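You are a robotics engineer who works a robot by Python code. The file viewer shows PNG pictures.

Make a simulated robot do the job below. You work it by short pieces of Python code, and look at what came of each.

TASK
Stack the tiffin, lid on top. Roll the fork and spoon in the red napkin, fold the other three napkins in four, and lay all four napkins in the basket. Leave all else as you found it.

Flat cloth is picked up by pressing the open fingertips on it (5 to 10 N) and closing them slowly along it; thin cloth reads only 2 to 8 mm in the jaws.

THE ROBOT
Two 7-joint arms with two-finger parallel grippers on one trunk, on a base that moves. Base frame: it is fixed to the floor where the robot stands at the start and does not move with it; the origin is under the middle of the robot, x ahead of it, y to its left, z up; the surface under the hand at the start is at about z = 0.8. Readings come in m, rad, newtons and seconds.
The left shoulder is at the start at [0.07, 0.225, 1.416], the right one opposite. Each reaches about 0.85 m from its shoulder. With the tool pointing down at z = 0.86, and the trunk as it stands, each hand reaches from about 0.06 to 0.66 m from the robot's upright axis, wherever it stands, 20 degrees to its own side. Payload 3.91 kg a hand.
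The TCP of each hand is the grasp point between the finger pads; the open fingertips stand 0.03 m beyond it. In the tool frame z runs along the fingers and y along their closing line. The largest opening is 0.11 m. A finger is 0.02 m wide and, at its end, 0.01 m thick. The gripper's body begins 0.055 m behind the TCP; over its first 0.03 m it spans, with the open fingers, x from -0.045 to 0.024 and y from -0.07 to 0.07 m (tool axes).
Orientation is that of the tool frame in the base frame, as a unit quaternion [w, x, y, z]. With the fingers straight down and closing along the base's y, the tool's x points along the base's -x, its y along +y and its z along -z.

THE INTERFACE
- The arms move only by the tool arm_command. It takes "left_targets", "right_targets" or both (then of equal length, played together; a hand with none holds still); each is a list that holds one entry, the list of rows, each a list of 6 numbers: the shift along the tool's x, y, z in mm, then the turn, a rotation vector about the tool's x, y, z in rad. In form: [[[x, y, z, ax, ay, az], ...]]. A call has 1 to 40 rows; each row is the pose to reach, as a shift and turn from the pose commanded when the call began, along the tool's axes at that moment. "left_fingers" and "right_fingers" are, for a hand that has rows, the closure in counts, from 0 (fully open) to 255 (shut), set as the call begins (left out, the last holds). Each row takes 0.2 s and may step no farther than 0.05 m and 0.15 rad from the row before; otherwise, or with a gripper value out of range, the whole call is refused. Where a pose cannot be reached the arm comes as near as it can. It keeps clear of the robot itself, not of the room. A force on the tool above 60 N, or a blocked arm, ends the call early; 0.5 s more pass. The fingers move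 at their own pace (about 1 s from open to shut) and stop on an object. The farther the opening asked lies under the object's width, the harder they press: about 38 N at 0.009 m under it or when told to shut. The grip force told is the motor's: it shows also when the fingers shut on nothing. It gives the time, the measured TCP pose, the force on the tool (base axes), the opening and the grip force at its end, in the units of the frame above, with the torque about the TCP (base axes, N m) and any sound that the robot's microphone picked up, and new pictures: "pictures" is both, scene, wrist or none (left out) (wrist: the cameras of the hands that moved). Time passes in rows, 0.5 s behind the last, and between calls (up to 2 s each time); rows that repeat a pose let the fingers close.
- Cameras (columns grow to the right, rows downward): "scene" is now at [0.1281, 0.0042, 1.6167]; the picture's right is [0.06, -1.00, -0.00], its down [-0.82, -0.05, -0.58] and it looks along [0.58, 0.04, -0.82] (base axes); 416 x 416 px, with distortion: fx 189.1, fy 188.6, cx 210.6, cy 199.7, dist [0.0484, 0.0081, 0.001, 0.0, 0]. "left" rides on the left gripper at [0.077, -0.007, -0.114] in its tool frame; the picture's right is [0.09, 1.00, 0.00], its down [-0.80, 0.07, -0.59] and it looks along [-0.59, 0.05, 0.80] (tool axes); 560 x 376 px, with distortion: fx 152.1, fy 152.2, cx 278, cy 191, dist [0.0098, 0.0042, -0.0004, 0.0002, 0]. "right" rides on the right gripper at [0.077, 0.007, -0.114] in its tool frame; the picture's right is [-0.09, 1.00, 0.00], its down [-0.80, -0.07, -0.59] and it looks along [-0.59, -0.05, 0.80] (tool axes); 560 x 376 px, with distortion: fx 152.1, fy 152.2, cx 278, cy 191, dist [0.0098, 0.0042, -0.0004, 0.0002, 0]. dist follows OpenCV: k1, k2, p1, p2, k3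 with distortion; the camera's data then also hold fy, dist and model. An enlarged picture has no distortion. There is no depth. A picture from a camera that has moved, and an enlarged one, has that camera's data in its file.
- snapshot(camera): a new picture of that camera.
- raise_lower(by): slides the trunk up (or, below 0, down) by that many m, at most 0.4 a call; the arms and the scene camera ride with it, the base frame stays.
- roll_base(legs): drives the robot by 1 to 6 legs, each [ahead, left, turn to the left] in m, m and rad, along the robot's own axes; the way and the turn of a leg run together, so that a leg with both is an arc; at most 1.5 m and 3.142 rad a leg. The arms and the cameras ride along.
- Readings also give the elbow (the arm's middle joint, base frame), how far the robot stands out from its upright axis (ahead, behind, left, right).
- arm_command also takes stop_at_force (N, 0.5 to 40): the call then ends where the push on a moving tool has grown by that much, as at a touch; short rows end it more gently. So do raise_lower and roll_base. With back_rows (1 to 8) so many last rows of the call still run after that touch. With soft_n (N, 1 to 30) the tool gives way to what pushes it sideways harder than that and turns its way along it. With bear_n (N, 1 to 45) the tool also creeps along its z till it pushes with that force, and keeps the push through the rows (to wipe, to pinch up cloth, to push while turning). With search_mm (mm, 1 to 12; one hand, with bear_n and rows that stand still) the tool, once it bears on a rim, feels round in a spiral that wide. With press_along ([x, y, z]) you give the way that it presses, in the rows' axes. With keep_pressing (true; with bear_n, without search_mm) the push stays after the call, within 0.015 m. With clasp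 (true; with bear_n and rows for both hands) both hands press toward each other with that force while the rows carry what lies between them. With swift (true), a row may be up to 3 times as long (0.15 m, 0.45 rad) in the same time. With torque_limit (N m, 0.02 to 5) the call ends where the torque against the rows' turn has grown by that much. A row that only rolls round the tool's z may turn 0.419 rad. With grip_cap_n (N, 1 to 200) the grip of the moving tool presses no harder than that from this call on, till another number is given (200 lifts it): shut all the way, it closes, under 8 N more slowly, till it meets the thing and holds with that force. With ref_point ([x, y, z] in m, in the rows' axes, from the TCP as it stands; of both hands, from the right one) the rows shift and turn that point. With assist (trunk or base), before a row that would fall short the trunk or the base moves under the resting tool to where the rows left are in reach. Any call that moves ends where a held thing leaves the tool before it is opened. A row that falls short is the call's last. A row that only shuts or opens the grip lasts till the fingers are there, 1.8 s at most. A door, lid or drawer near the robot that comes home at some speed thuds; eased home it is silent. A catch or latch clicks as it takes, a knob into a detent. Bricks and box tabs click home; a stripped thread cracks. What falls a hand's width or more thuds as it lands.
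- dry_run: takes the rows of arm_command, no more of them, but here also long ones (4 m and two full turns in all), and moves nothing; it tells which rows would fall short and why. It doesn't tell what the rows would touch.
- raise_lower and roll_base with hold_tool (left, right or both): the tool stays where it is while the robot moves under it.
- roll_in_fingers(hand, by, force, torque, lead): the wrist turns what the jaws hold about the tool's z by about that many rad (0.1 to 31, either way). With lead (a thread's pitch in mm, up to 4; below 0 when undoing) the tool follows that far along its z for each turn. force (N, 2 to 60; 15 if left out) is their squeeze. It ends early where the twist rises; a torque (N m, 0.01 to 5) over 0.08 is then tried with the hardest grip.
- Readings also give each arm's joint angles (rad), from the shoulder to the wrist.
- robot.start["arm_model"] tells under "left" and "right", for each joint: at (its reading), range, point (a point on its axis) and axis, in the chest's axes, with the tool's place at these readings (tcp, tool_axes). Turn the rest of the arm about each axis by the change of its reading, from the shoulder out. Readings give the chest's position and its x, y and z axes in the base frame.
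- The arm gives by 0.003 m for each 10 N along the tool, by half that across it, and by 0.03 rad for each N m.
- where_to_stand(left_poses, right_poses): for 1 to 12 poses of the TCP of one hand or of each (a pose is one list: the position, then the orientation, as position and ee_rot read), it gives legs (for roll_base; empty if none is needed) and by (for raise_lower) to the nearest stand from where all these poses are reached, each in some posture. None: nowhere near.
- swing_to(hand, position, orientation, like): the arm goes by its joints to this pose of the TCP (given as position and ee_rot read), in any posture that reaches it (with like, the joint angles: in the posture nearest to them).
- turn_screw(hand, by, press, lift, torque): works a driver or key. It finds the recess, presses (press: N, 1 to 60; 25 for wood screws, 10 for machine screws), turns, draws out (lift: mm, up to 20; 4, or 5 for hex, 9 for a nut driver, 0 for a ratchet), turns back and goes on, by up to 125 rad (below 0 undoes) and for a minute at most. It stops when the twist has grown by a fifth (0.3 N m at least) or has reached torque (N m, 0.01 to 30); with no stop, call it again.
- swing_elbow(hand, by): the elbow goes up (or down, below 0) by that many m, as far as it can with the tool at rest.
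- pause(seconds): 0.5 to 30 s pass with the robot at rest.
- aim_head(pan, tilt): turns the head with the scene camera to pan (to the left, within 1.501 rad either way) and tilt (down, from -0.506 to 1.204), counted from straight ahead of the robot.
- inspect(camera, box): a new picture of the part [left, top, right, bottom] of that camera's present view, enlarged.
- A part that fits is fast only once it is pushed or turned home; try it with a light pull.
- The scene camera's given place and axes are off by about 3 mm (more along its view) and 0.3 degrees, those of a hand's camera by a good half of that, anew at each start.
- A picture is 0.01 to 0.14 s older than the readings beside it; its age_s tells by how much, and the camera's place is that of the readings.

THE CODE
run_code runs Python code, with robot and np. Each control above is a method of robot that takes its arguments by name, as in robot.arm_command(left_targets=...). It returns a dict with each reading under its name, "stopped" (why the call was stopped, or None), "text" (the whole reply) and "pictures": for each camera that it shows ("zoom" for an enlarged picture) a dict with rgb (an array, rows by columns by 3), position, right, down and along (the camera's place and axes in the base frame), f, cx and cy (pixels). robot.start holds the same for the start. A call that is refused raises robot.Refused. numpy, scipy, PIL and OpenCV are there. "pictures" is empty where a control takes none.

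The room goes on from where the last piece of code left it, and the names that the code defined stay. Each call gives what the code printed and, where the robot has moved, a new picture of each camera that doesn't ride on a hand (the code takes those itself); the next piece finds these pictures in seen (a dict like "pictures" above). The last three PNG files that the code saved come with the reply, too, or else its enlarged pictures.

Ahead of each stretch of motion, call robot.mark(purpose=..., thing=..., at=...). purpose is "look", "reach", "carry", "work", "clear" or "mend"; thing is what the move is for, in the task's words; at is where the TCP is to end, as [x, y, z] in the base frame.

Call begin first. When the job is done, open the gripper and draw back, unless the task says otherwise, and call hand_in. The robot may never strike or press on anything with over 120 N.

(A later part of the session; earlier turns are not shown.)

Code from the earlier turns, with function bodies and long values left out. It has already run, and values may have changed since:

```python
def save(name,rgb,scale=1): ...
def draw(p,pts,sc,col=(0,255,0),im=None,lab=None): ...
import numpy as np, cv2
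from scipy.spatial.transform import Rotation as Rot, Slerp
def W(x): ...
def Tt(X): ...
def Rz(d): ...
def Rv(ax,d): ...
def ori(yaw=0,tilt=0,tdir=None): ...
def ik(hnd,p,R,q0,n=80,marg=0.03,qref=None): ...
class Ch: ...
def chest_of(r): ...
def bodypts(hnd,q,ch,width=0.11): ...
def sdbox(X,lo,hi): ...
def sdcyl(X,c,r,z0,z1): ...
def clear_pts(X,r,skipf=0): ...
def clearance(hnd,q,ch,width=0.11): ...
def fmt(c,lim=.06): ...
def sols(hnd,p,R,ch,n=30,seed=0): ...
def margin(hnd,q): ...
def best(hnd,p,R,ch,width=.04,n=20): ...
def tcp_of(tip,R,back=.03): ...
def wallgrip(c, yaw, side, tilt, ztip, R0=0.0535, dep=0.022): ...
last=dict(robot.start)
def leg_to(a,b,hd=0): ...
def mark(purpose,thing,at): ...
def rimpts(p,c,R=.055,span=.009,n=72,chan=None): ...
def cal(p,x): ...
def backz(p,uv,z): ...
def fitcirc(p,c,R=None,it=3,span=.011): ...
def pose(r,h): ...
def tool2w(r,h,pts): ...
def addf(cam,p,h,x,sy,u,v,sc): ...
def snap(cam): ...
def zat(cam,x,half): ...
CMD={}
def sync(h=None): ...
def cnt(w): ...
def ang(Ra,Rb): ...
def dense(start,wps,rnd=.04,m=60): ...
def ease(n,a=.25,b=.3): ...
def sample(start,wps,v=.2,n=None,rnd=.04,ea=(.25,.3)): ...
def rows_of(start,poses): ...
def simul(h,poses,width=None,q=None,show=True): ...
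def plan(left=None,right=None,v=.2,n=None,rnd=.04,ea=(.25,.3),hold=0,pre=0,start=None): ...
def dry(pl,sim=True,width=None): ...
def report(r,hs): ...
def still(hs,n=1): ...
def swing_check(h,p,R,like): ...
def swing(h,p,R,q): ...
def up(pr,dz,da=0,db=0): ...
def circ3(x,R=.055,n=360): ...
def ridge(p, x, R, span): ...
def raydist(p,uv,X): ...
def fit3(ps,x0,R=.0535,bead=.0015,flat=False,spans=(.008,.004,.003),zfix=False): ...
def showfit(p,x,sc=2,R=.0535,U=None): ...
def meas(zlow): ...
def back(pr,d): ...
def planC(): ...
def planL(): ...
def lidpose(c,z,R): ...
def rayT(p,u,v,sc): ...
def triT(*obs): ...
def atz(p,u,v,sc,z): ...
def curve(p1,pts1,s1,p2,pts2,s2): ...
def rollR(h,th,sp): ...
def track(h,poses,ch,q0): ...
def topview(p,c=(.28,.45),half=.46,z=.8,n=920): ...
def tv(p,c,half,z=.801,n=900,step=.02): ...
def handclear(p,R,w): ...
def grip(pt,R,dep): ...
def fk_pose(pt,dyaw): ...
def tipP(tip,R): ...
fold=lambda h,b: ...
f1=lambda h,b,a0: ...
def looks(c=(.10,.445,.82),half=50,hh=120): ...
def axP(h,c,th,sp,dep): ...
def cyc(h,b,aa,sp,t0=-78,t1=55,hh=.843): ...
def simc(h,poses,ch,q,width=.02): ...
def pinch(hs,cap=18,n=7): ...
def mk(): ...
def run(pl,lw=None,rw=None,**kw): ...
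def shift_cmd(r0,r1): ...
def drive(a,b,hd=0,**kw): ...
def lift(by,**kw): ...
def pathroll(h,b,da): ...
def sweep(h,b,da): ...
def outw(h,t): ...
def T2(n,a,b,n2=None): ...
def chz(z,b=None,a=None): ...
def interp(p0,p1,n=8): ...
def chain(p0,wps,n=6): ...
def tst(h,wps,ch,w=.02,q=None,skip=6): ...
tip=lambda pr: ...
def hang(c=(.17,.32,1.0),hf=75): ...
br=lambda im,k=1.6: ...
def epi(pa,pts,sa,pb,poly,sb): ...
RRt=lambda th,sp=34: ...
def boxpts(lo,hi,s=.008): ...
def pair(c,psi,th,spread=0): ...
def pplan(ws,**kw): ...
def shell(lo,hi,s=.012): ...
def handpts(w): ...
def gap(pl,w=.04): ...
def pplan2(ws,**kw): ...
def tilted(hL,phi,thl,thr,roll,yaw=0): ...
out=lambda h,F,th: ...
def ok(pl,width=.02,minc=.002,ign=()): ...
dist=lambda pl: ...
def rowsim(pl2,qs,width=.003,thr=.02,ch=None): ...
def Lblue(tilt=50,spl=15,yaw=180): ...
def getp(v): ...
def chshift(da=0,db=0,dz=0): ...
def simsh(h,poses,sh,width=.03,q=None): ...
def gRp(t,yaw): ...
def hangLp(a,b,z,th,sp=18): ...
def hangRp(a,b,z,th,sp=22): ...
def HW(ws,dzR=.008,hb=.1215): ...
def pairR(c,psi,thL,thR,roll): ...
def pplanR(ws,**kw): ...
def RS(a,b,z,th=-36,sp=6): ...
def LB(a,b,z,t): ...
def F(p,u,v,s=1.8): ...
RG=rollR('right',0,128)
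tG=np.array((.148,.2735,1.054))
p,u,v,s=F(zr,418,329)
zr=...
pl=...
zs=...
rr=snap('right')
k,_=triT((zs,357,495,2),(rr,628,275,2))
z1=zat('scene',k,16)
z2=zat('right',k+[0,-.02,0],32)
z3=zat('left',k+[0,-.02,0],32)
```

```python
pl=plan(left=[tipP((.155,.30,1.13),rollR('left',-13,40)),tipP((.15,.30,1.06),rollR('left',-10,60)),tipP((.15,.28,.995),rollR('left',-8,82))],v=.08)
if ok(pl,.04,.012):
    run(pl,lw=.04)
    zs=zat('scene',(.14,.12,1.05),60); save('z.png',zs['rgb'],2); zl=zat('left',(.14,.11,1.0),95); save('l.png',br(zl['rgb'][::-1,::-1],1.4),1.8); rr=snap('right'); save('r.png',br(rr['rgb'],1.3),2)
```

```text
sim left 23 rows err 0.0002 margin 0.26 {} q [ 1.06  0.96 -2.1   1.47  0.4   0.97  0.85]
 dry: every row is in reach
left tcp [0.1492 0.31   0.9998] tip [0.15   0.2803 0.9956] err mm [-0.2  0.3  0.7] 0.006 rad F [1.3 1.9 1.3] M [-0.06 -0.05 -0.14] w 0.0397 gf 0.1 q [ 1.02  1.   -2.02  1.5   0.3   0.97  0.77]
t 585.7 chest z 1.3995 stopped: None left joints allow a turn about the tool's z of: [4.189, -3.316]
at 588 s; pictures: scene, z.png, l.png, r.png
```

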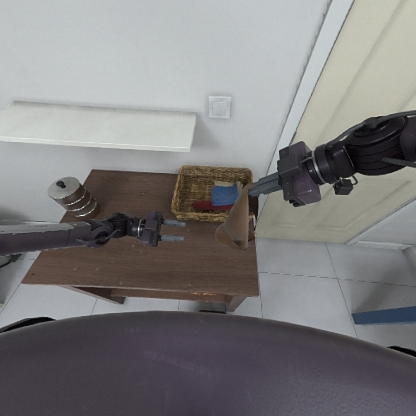

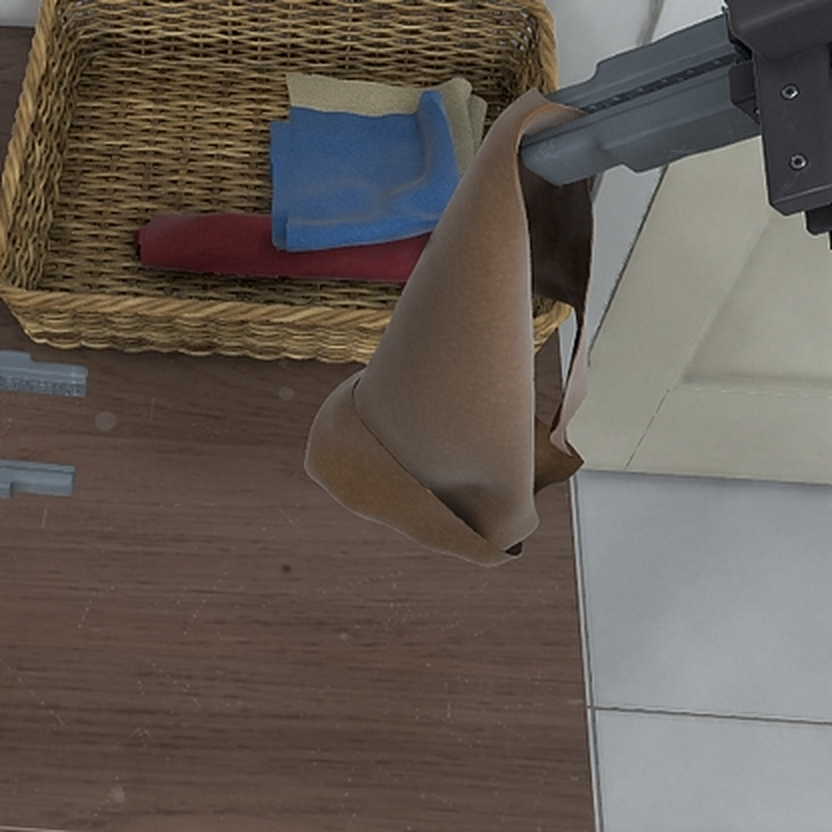

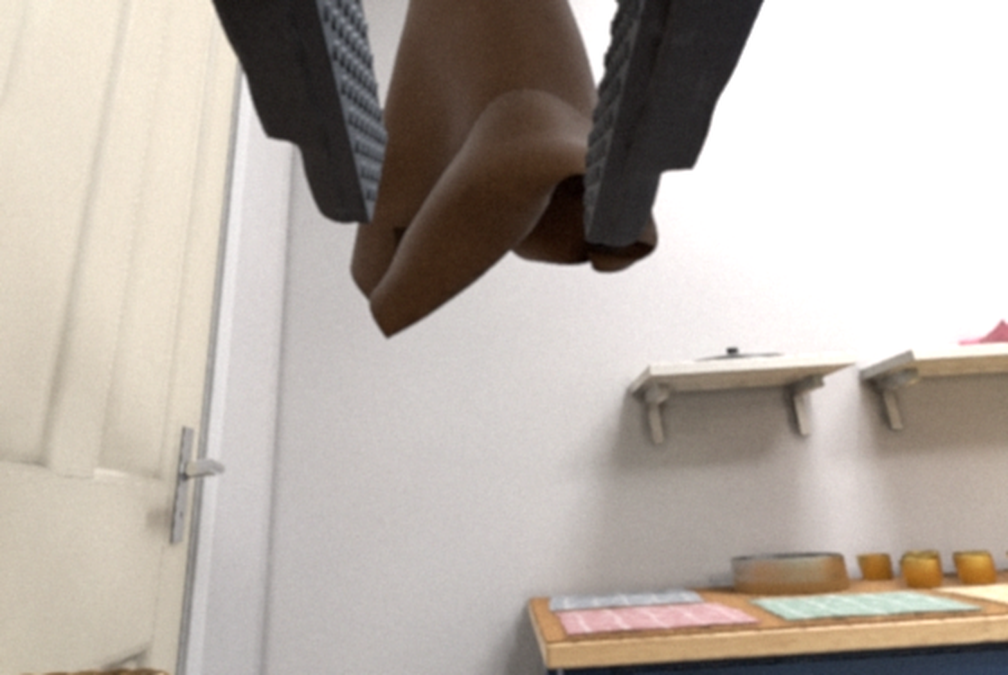

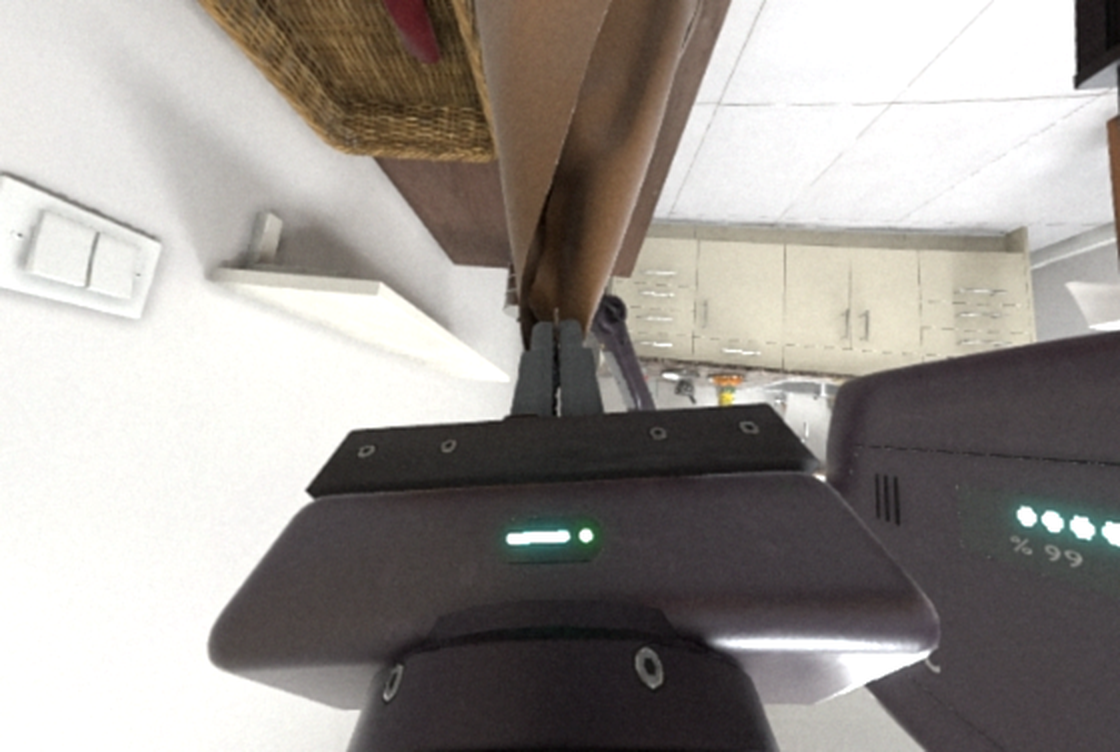

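```python
for su in [(583,462),(515,555),(500,567),(305,460),(535,495),(570,305),(552,440)]:
    for lu in [(388,337),(352,260),(610,270),(657,235),(525,90),(515,250),(395,230)]:
        c,e=triT((zs,*su,2),F(zl,*lu))
        if e[0]<.004: print(su,lu,c,np.round(e[0],4))
z1=zat('scene',(.13,.1,1.06),26); save('z1.png',br(z1['rgb'],1.4),2)
z2=zat('left',(.14,.1,1.06),45); save('z2.png',br(z2['rgb'][::-1,::-1],2.2),1.8)
try:
    z3=robot.inspect(camera='right',box=[200,0,400,134])['pictures']['zoom']; save('z3.png',br(z3['rgb'],1.4),1.8)
except Exception as e: print(e)
```

```text
(515, 555) (610, 270) [0.0892 0.0742 1.0311] 0.0038
(500, 567) (657, 235) [0.0728 0.0838 1.0446] 0.0013
(305, 460) (515, 250) [0.1353 0.1691 1.0148] 0.0032
(570, 305) (395, 230) [0.1924 0.0493 1.0656] 0.0017
(552, 440) (515, 250) [0.1334 0.0586 1.0485] 0.0001
at 590 s; pictures: z1.png, z2.png, z3.png
```

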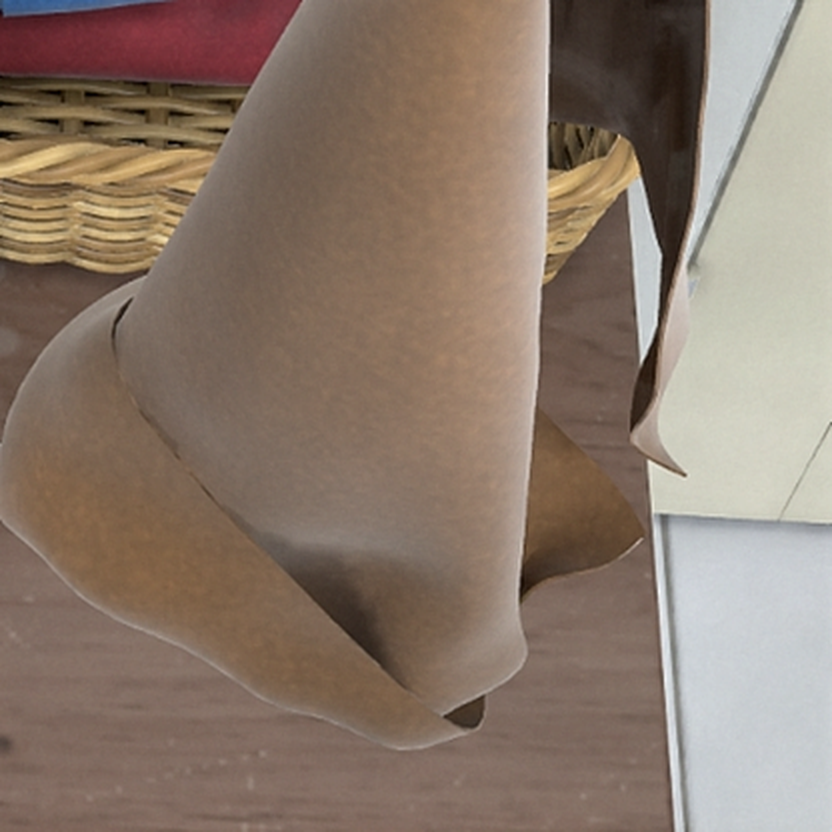

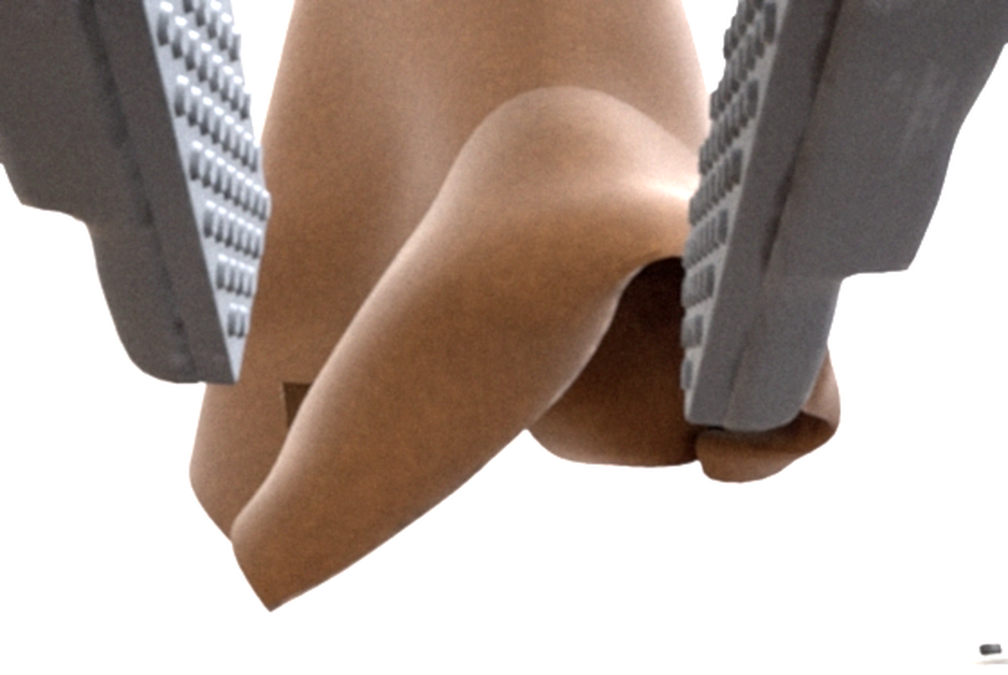

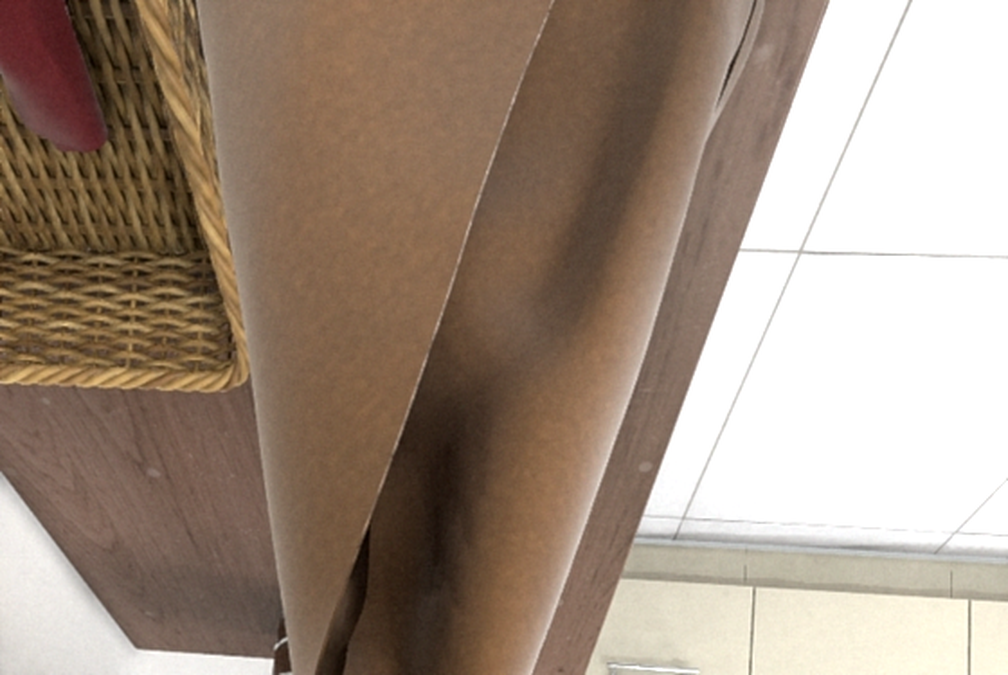

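```python
pl=plan(right=[tipP((.14,.085,1.25),rollR('right',-10,-8))],v=.1); print(len(pl['right']))
if ok(pl,.003,.012):
    run(pl)
    zs=zat('scene',(.14,.11,1.05),50); save('z.png',br(zs['rgb'],1.2),2); zl=zat('left',(.14,.11,1.02),70); save('l.png',br(zl['rgb'][::-1,::-1],2),1.8); rr=snap('right'); save('r.png',br(rr['rgb'],1.3),2)
```

```text
20
 sim right 20 rows err 0.0002 margin 0.03 {} q [ 2.3   0.4  -1.84  2.07 -1.44  0.43  1.6 ]
 dry: every row is in reach
right tcp [0.1345 0.0898 1.2797] tip [0.1395 0.0858 1.2504] err mm [-0.3  0.6  0.4] 0.010 rad F [0.7 0.2 1.4] M [0.06 0.26 0.04] w 0.0018 gf 22.9 q [ 2.35  0.4  -1.87  2.09 -1.39  0.47  1.62]
t 595.1 chest z 1.3994 stopped: None right joints allow a turn about the tool's z of: [1.396, -4.887]
at 596 s; pictures: scene, z.png, l.png, r.png
```

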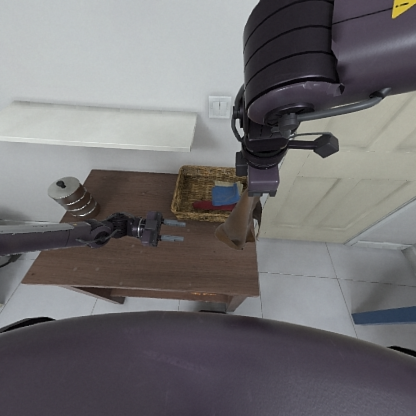

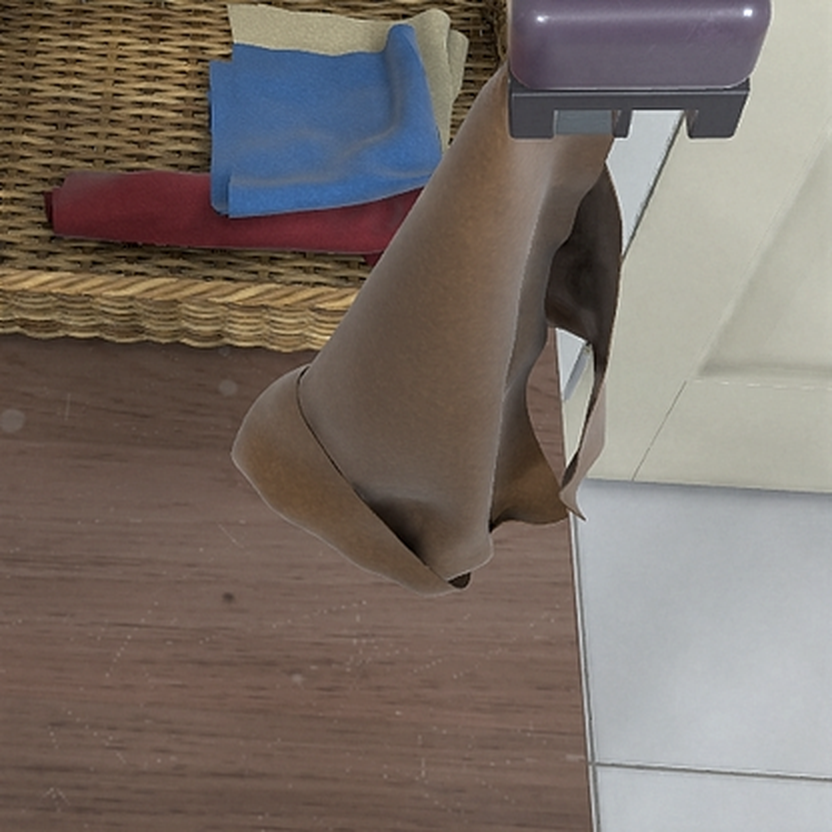

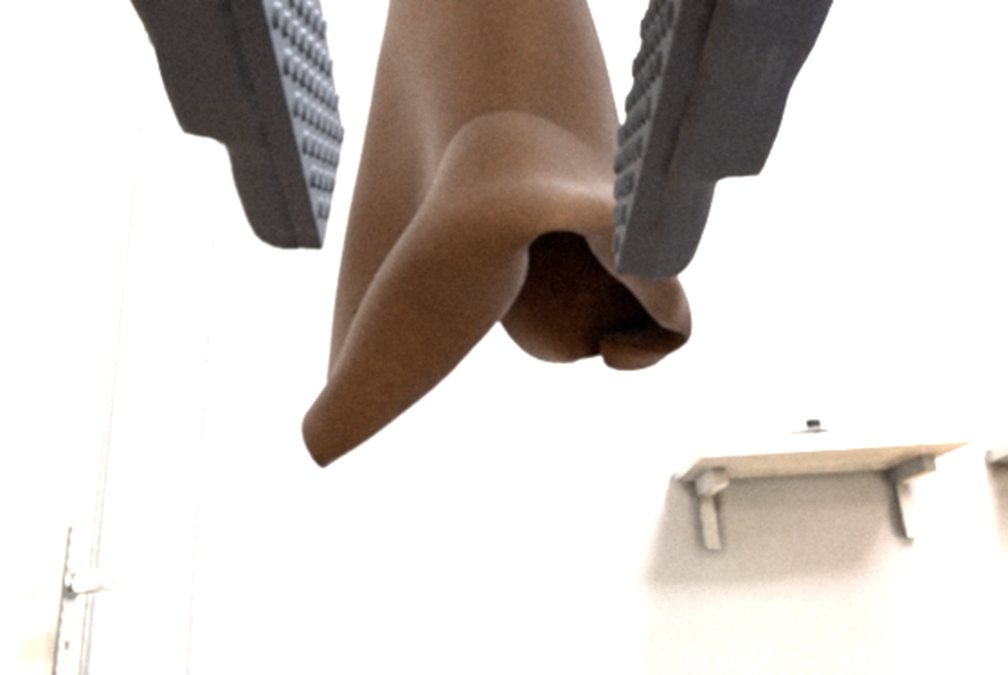

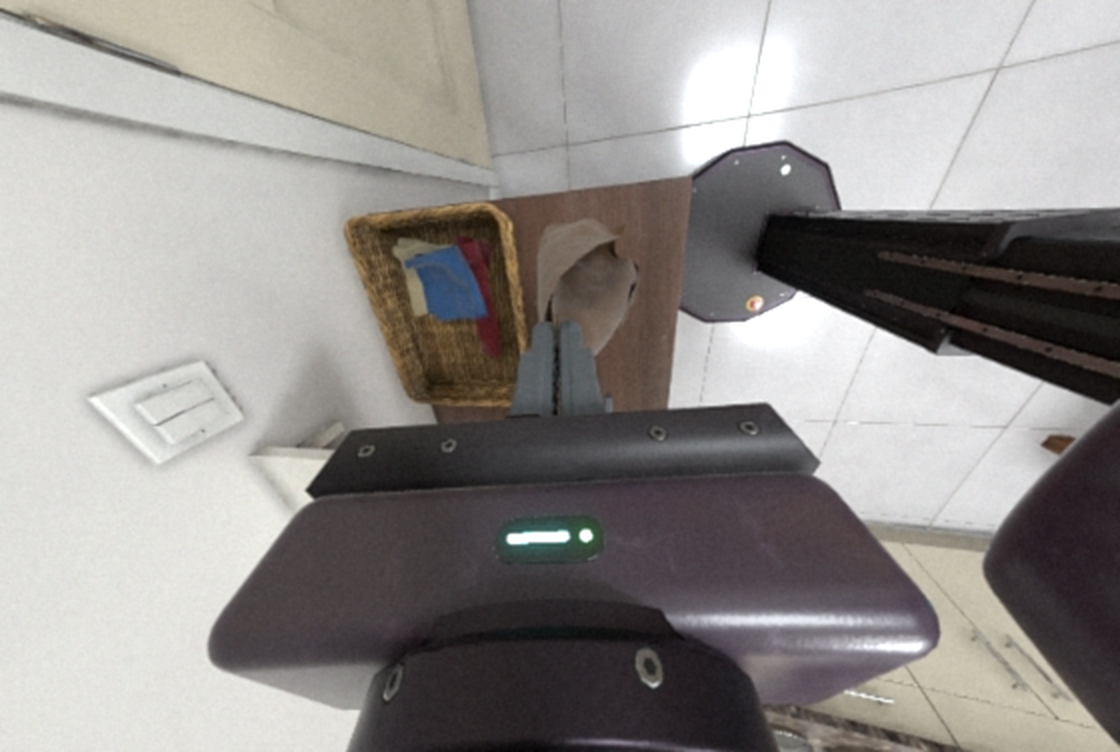

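```python
def atb(P,b):
    p,u,v,s=P; x0=atz(p,u,v,s,1.0); x1=atz(p,u,v,s,1.2); t=(b-x0[1])/(x1[1]-x0[1]); return (x0+t*(x1-x0)).round(3)
for u,v in [(388,0),(585,0),(365,120),(612,120),(340,250),(322,465),(690,325),(630,368)]: print((u,v),atb(F(zl,u,v),.11))
print('cuff top',triT((zs,298,372,2),F(zl,470,125)),triT((zs,270,395,2),F(zl,510,112)))
print('bulge',triT((zs,232,450,2),F(zl,560,200)))
print('B',triT((zs,585,519,2),(rr,622,232,2)),'C?',triT((zs,565,520,2),(rr,615,256,2)))
z3=zat('right',(.13,.08,1.04),35); save('z3.png',br(z3['rgb'],1.5),1.8)
```

```text
(388, 0) [0.173 0.11  1.137]
(585, 0) [0.106 0.11  1.132]
(365, 120) [0.182 0.11  1.091]
(612, 120) [0.102 0.11  1.086]
(340, 250) [0.19  0.11  1.048]
(322, 465) [0.194 0.11  0.986]
(690, 325) [0.086 0.11  1.019]
(630, 368) [0.106 0.11  1.008]
cuff top (array([0.1477, 0.1539, 1.0672]), [0.0002, 0.0002]) (array([0.1373, 0.1638, 1.0662]), [0.0005, 0.0005])
bulge (array([0.1279, 0.1769, 1.0355]), [0.0011, 0.0011])
B (array([0.1037, 0.0486, 1.051 ]), [0.0011, 0.0011]) C? (array([0.1052, 0.0635, 1.0586]), [0.0092, 0.0092])
at 596 s; pictures: z3.png
```

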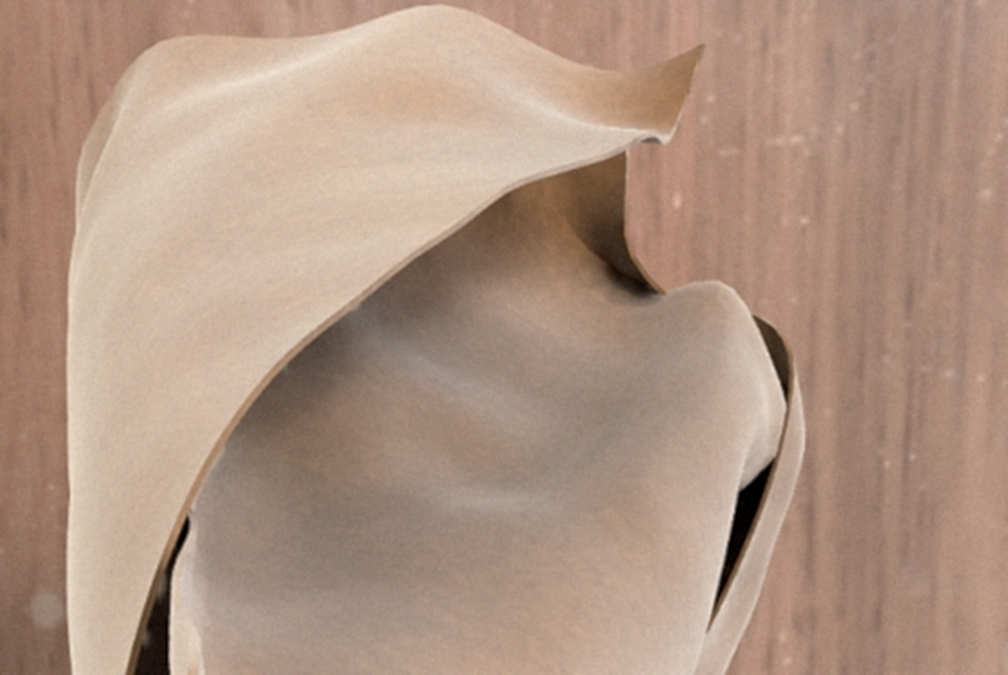

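```python
def LS(a,b,z,sp=82,th=0): return tipP((a,b,z),rollR('left',th,sp))
mark('mend','brown napkin',(.14,.125,.92))
pl=plan(left=[LS(.142,.21,1.105),LS(.14,.15,1.125),LS(.14,.095,1.125)],v=.12,rnd=.03)
pl2=plan(left=[LS(.14,.095,1.09),LS(.14,.10,.93),LS(.14,.13,.915),LS(.145,.22,.94)],v=.09,rnd=.02,start={'left':pl['left'][-1]},pre=3)
simul('left',pl['left']+pl2['left'],.022,None,True); print(len(pl2['left']), gap({'left':pl['left'],'right':[CMD['right']]*len(pl['left'])},.09).min())
if ok(pl,.09,.012):
    run(pl,lw=.095)
    save('z.png',br(zat('scene',(.14,.11,1.08),50)['rgb'],1.2),2)
```

```text
sim left 40 rows err 0.0002 margin 0.54 {'table': 0.033} q [ 0.89  0.76 -1.98  1.3   0.35  0.93  0.91]
26 0.102
 sim left 14 rows err 0.0002 margin 0.54 {} q [ 1.22  0.83 -1.91  1.89  0.12  0.45  1.03]
 dry: every row is in reach
left tcp [0.1397 0.1248 1.1298] tip [0.1397 0.095  1.1257] err mm [-0.3  0.1  0.6] 0.004 rad F [-1.3  3.6  2.4] M [-0.09 -0.03  0.06] w 0.0949 gf 0.1 q [ 1.22  0.84 -1.91  1.91  0.12  0.45  1.02]
t 599.3 chest z 1.3985 stopped: None left joints allow a turn about the tool's z of: [4.189, -2.094]
at 599 s; pictures: scene, z.png
```

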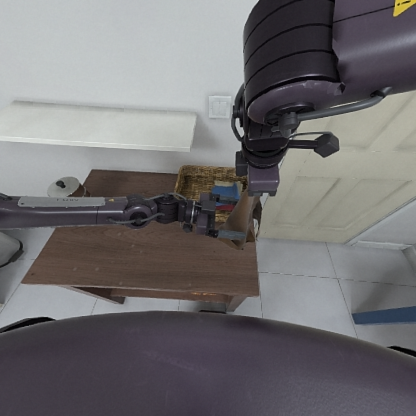

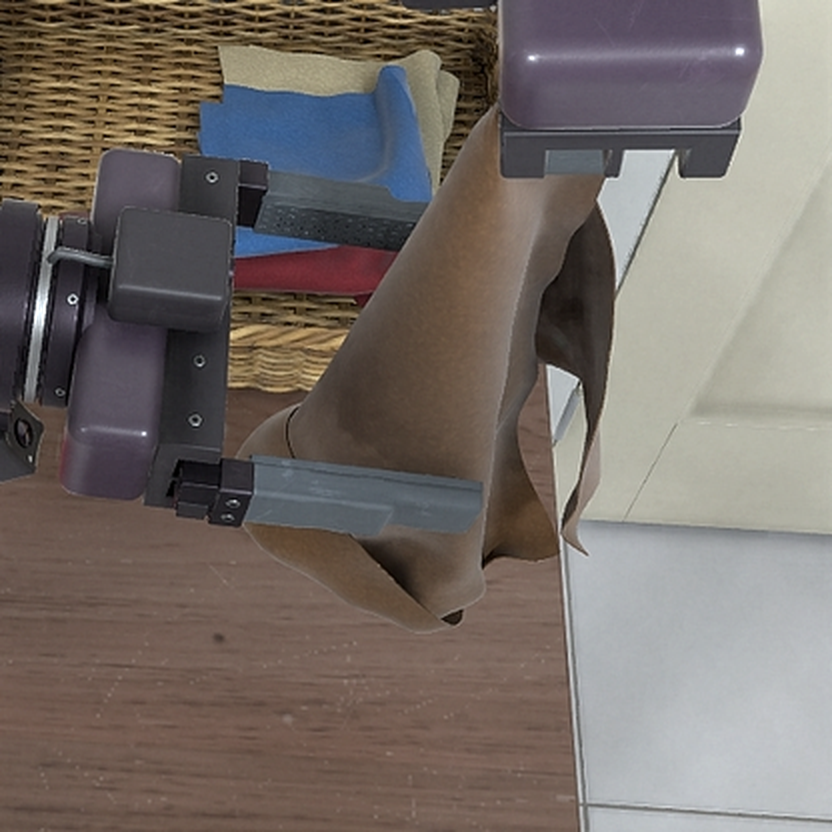

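```python
pl2=plan(left=[LS(.14,.093,1.09),LS(.14,.098,.93),LS(.14,.13,.915),LS(.145,.23,.95)],v=.09,rnd=.02,pre=4)
if ok(pl2,.02,.012):
    run(pl2,lw=.02)
    zs=zat('scene',(.14,.11,1.03),50); save('z.png',br(zs['rgb'],1.2),2); zl=zat('left',(.14,.10,1.0),100); save('l.png',br(zl['rgb'][::-1,::-1],2),1.8); rr=snap('right'); save('r.png',br(zat('right',(.13,.08,1.0),50)['rgb'],1.3),1.8)
    print(last['right_grip_width'])
```

```text
sim left 29 rows err 0.0002 margin 0.58 {'table': 0.034} q [ 0.91  0.81 -1.99  1.34  0.34  0.93  0.91]
 dry: every row is in reach
left tcp [0.1449 0.2593 0.9545] tip [0.1449 0.2296 0.9504] err mm [-0.1 -0.4  0.3] 0.003 rad F [-0.2  1.9 -0.2] M [-0.35 -0.1  -0.11] w 0.0198 gf 0.1 q [ 0.9   0.82 -1.97  1.36  0.32  0.93  0.88]
t 609.2 chest z 1.3994 stopped: None left joints allow a turn about the tool's z of: [4.363, -3.316]
0.0018
at 612 s; pictures: scene, z.png, l.png, r.png
```

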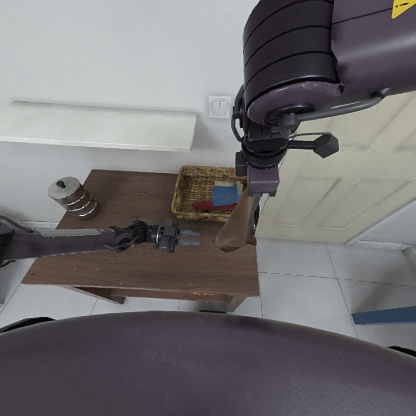

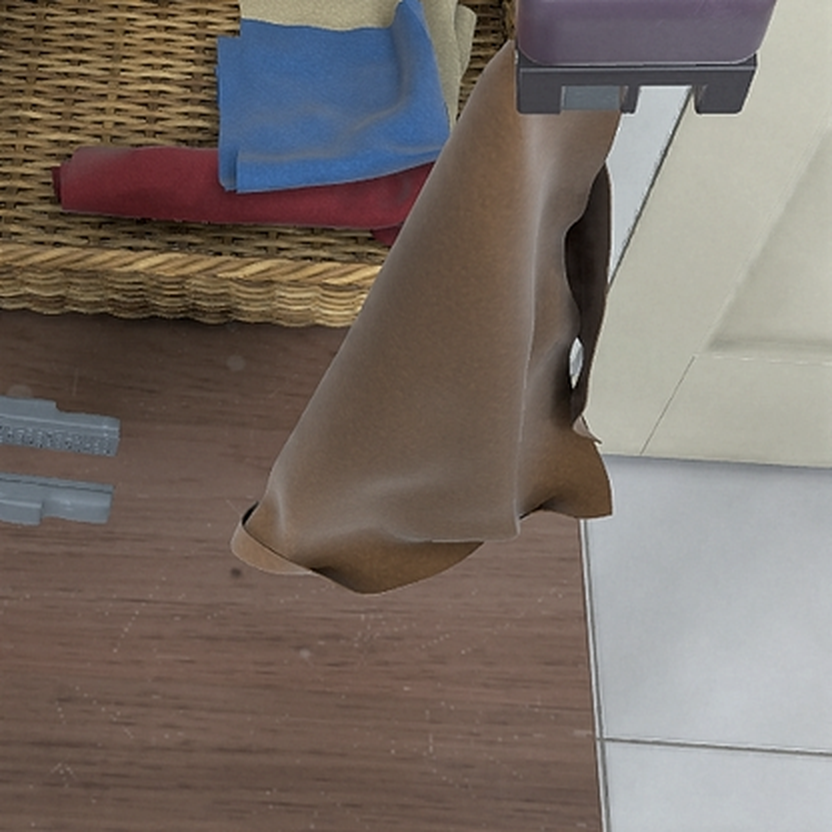

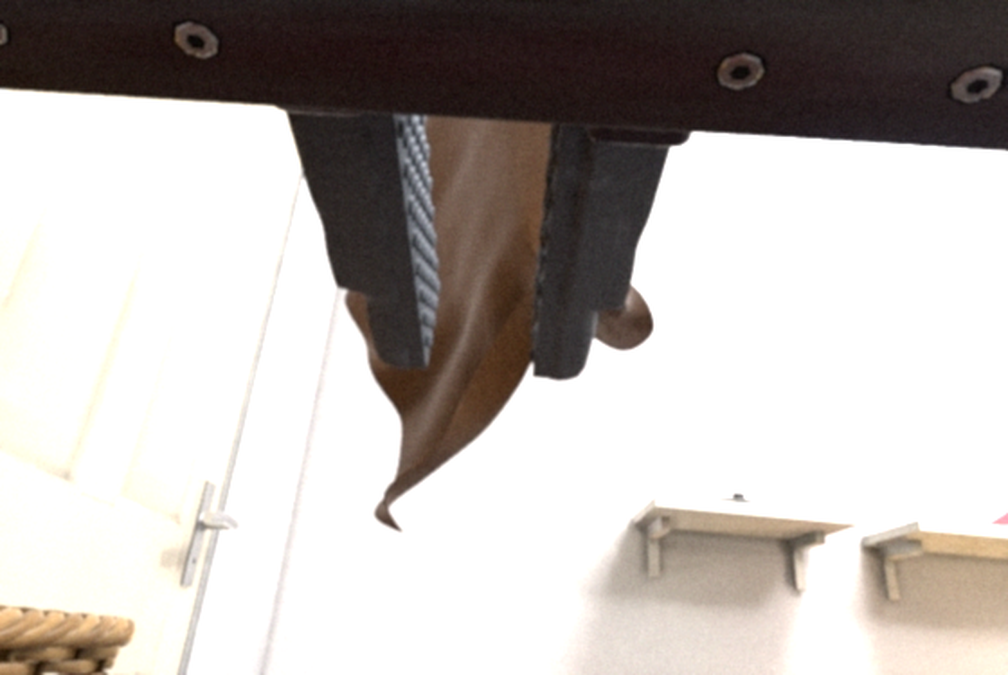

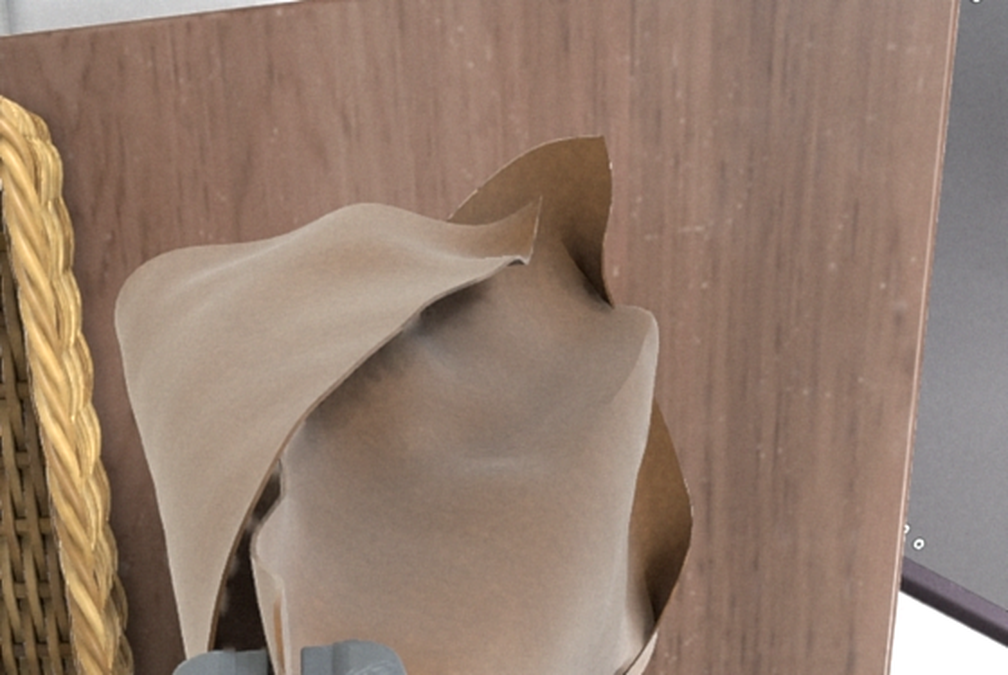

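```python
zr=zat('right',(.13,.06,1.04),24); zs2=zat('scene',(.13,.06,1.05),16)
save('r.png',br(zr['rgb'],1.3),1.8); save('z.png',br(zs2['rgb'],1.4),2)
z0=zat('right',(.13,.08,1.0),50)
print('B',triT((z0,541,197,1.8),(zs,601,444,2)),'kink',triT((z0,528,262,1.8),(zs,574,427,2)),'C',triT((z0,603,137,1.8),(zs,612,516,2)))
```

```text
B (array([0.1177, 0.0465, 1.0632]), [0.0007, 0.0007]) kink (array([0.1201, 0.0574, 1.0707]), [0.0006, 0.0006]) C (array([0.1054, 0.0373, 1.0288]), [0.0018, 0.0018])
at 614 s; pictures: r.png, z.png
```

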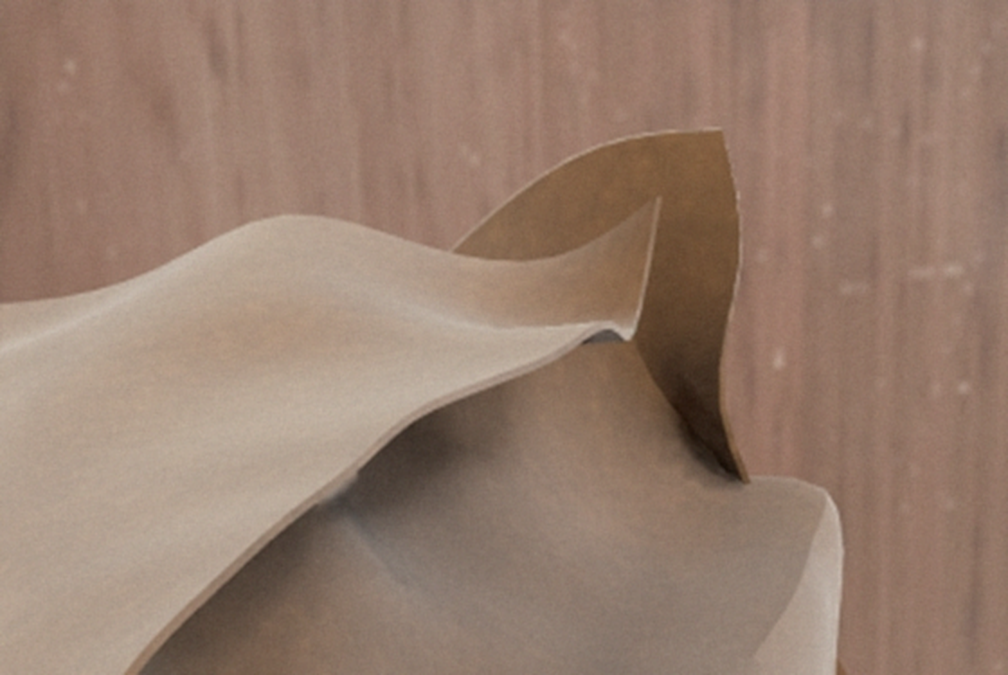

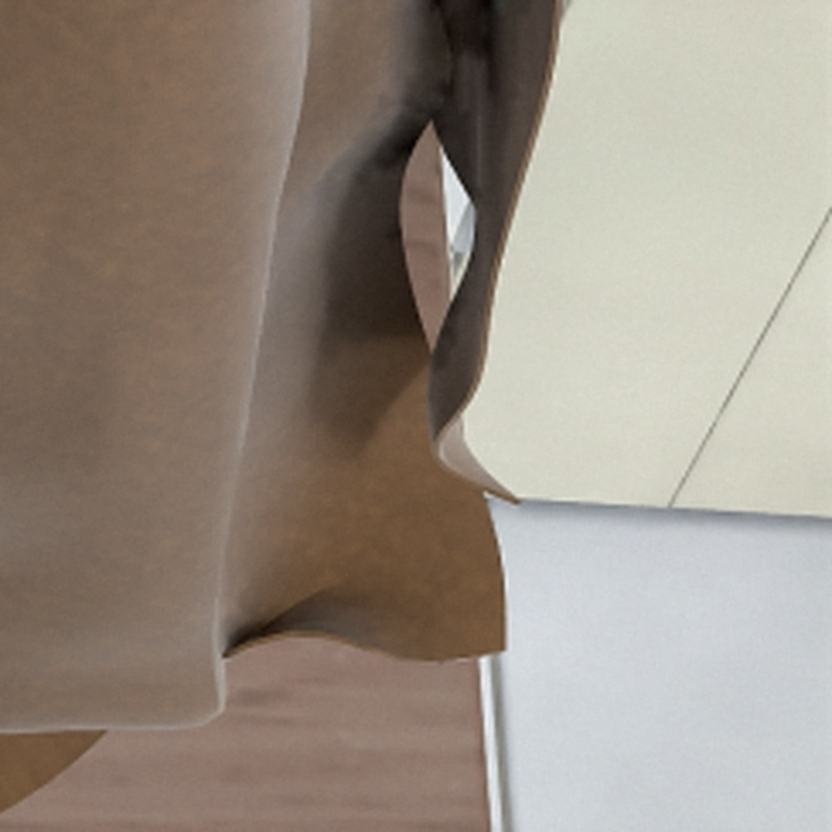

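```python
RA0=CMD['right']; tA=tip(RA0)
def yawA(ang,mode):
    if mode=='v': return tipP(tA,Rz(ang)@RA0[1])
    return tipP(tA,RA0[1]@Rot.from_rotvec([0,0,-np.radians(ang)]).as_matrix())
for mode in 'vt':
    seq=[yawA(x,mode) for x in np.linspace(0,268,35)[1:]]
    simul('right',seq,.003,None,True)
    print(robot.dry_run(right_targets=[rows_of(CMD['right'],seq)])['text'][:200])
```

```text
sim right 34 rows err 0.0000 margin 0.03 {} q [ 2.74  0.01 -2.51  1.92 -0.6   1.04 -2.97]
right hand would fall short: row 23, 24, 25, 26, 27, 28, 29, 30, 31, 32, 33 (row 23: joint 5, 7 at its end (1 is at the shoulder); short by 0.001 m and 1.414 rad; another posture of the arm reaches th
 sim right 34 rows err 0.0001 margin 0.08 {} q [ 2.73  0.22 -2.27  2.14 -0.88  0.64 -2.93]
right hand would fall short: row 23, 24, 25, 26, 27, 28, 29, 30, 31, 32, 33, 34 (row 23: joint 5, 7 at its end (1 is at the shoulder); short by 0.002 m and 1.693 rad; another posture of the arm reache
at 614 s; pictures: scene
```

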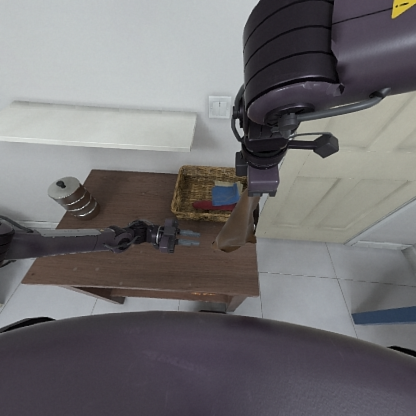

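```python
n=22; s_=np.linspace(0,1,n+1)[1:]; s_=s_*s_*(3-2*s_); ANG=np.radians(262)
rowsR=[[0,0,0,0,0,float(-ANG*x)] for x in s_]; print(np.diff([0]+[r_[5] for r_ in rowsR]).min())
plL=plan(left=[LS(.12,.255,1.0),LS(.105,.235,1.07)],n=n)
rowsL=rows_of(CMD['left'],plL['left'])
print(robot.dry_run(right_targets=[rowsR],left_targets=[rowsL])['text'][:300]); simul('left',plL['left'],.03,None,True)
```

```text
-0.31092037486128854
every row is in reach
 sim left 22 rows err 0.0001 margin 0.50 {} q [ 1.19  1.14 -2.06  1.87  0.14  0.78  0.85]
at 614 s; pictures: scene
```

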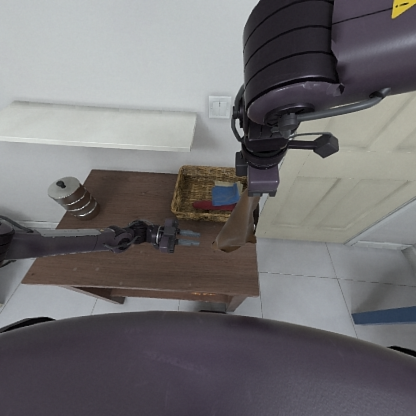

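```python
r=robot.arm_command(right_targets=[rowsR],left_targets=[rowsL],left_fingers=cnt(.028)); last.update(r); report(r,['left','right'])
CMD['left']=plL['left'][-1]; CMD['right']=(RA0[0],RA0[1]@Rot.from_rotvec([0,0,-ANG]).as_matrix())
print(np.degrees(ang(CMD['right'][1],pose(last,'right')[1])))
zs=zat('scene',(.12,.11,1.06),36); save('z.png',br(zs['rgb'],1.2),2); zl=zat('left',(.11,.11,1.06),55); save('l.png',br(zl['rgb'][::-1,::-1],1.8),1.8); zr=zat('right',(.12,.1,1.05),40); save('r.png',br(zr['rgb'],1.3),1.8)
```

```text
left tcp [0.105  0.2653 1.0746] tip [0.105  0.2356 1.0705] err mm [-40.    5.6 120.4] 0.003 rad F [-1.5  2.8  1. ] M [-0.12  0.01 -0.02] w 0.0278 gf 0.1 q [ 1.19  1.15 -2.07  1.88  0.14  0.78  0.84]
right tcp [0.1343 0.0899 1.2796] tip [0.1395 0.0859 1.2503] err mm [-0.6  0.8  0.3] 1.710 rad F [-0.2  0.6  0.3] M [-0.01 -0.06 -0.03] w 0.0018 gf 23.2 q [ 2.66  0.27 -2.18  2.14 -1.    0.6  -2.85]
t 618.4 chest z 1.3996 stopped: None left joints allow a turn about the tool's z of: [4.014, -2.269] right joints allow a turn about the tool's z of: [5.934, -0.175]
0.20962180451761372
at 621 s; pictures: scene, z.png, l.png, r.png
```

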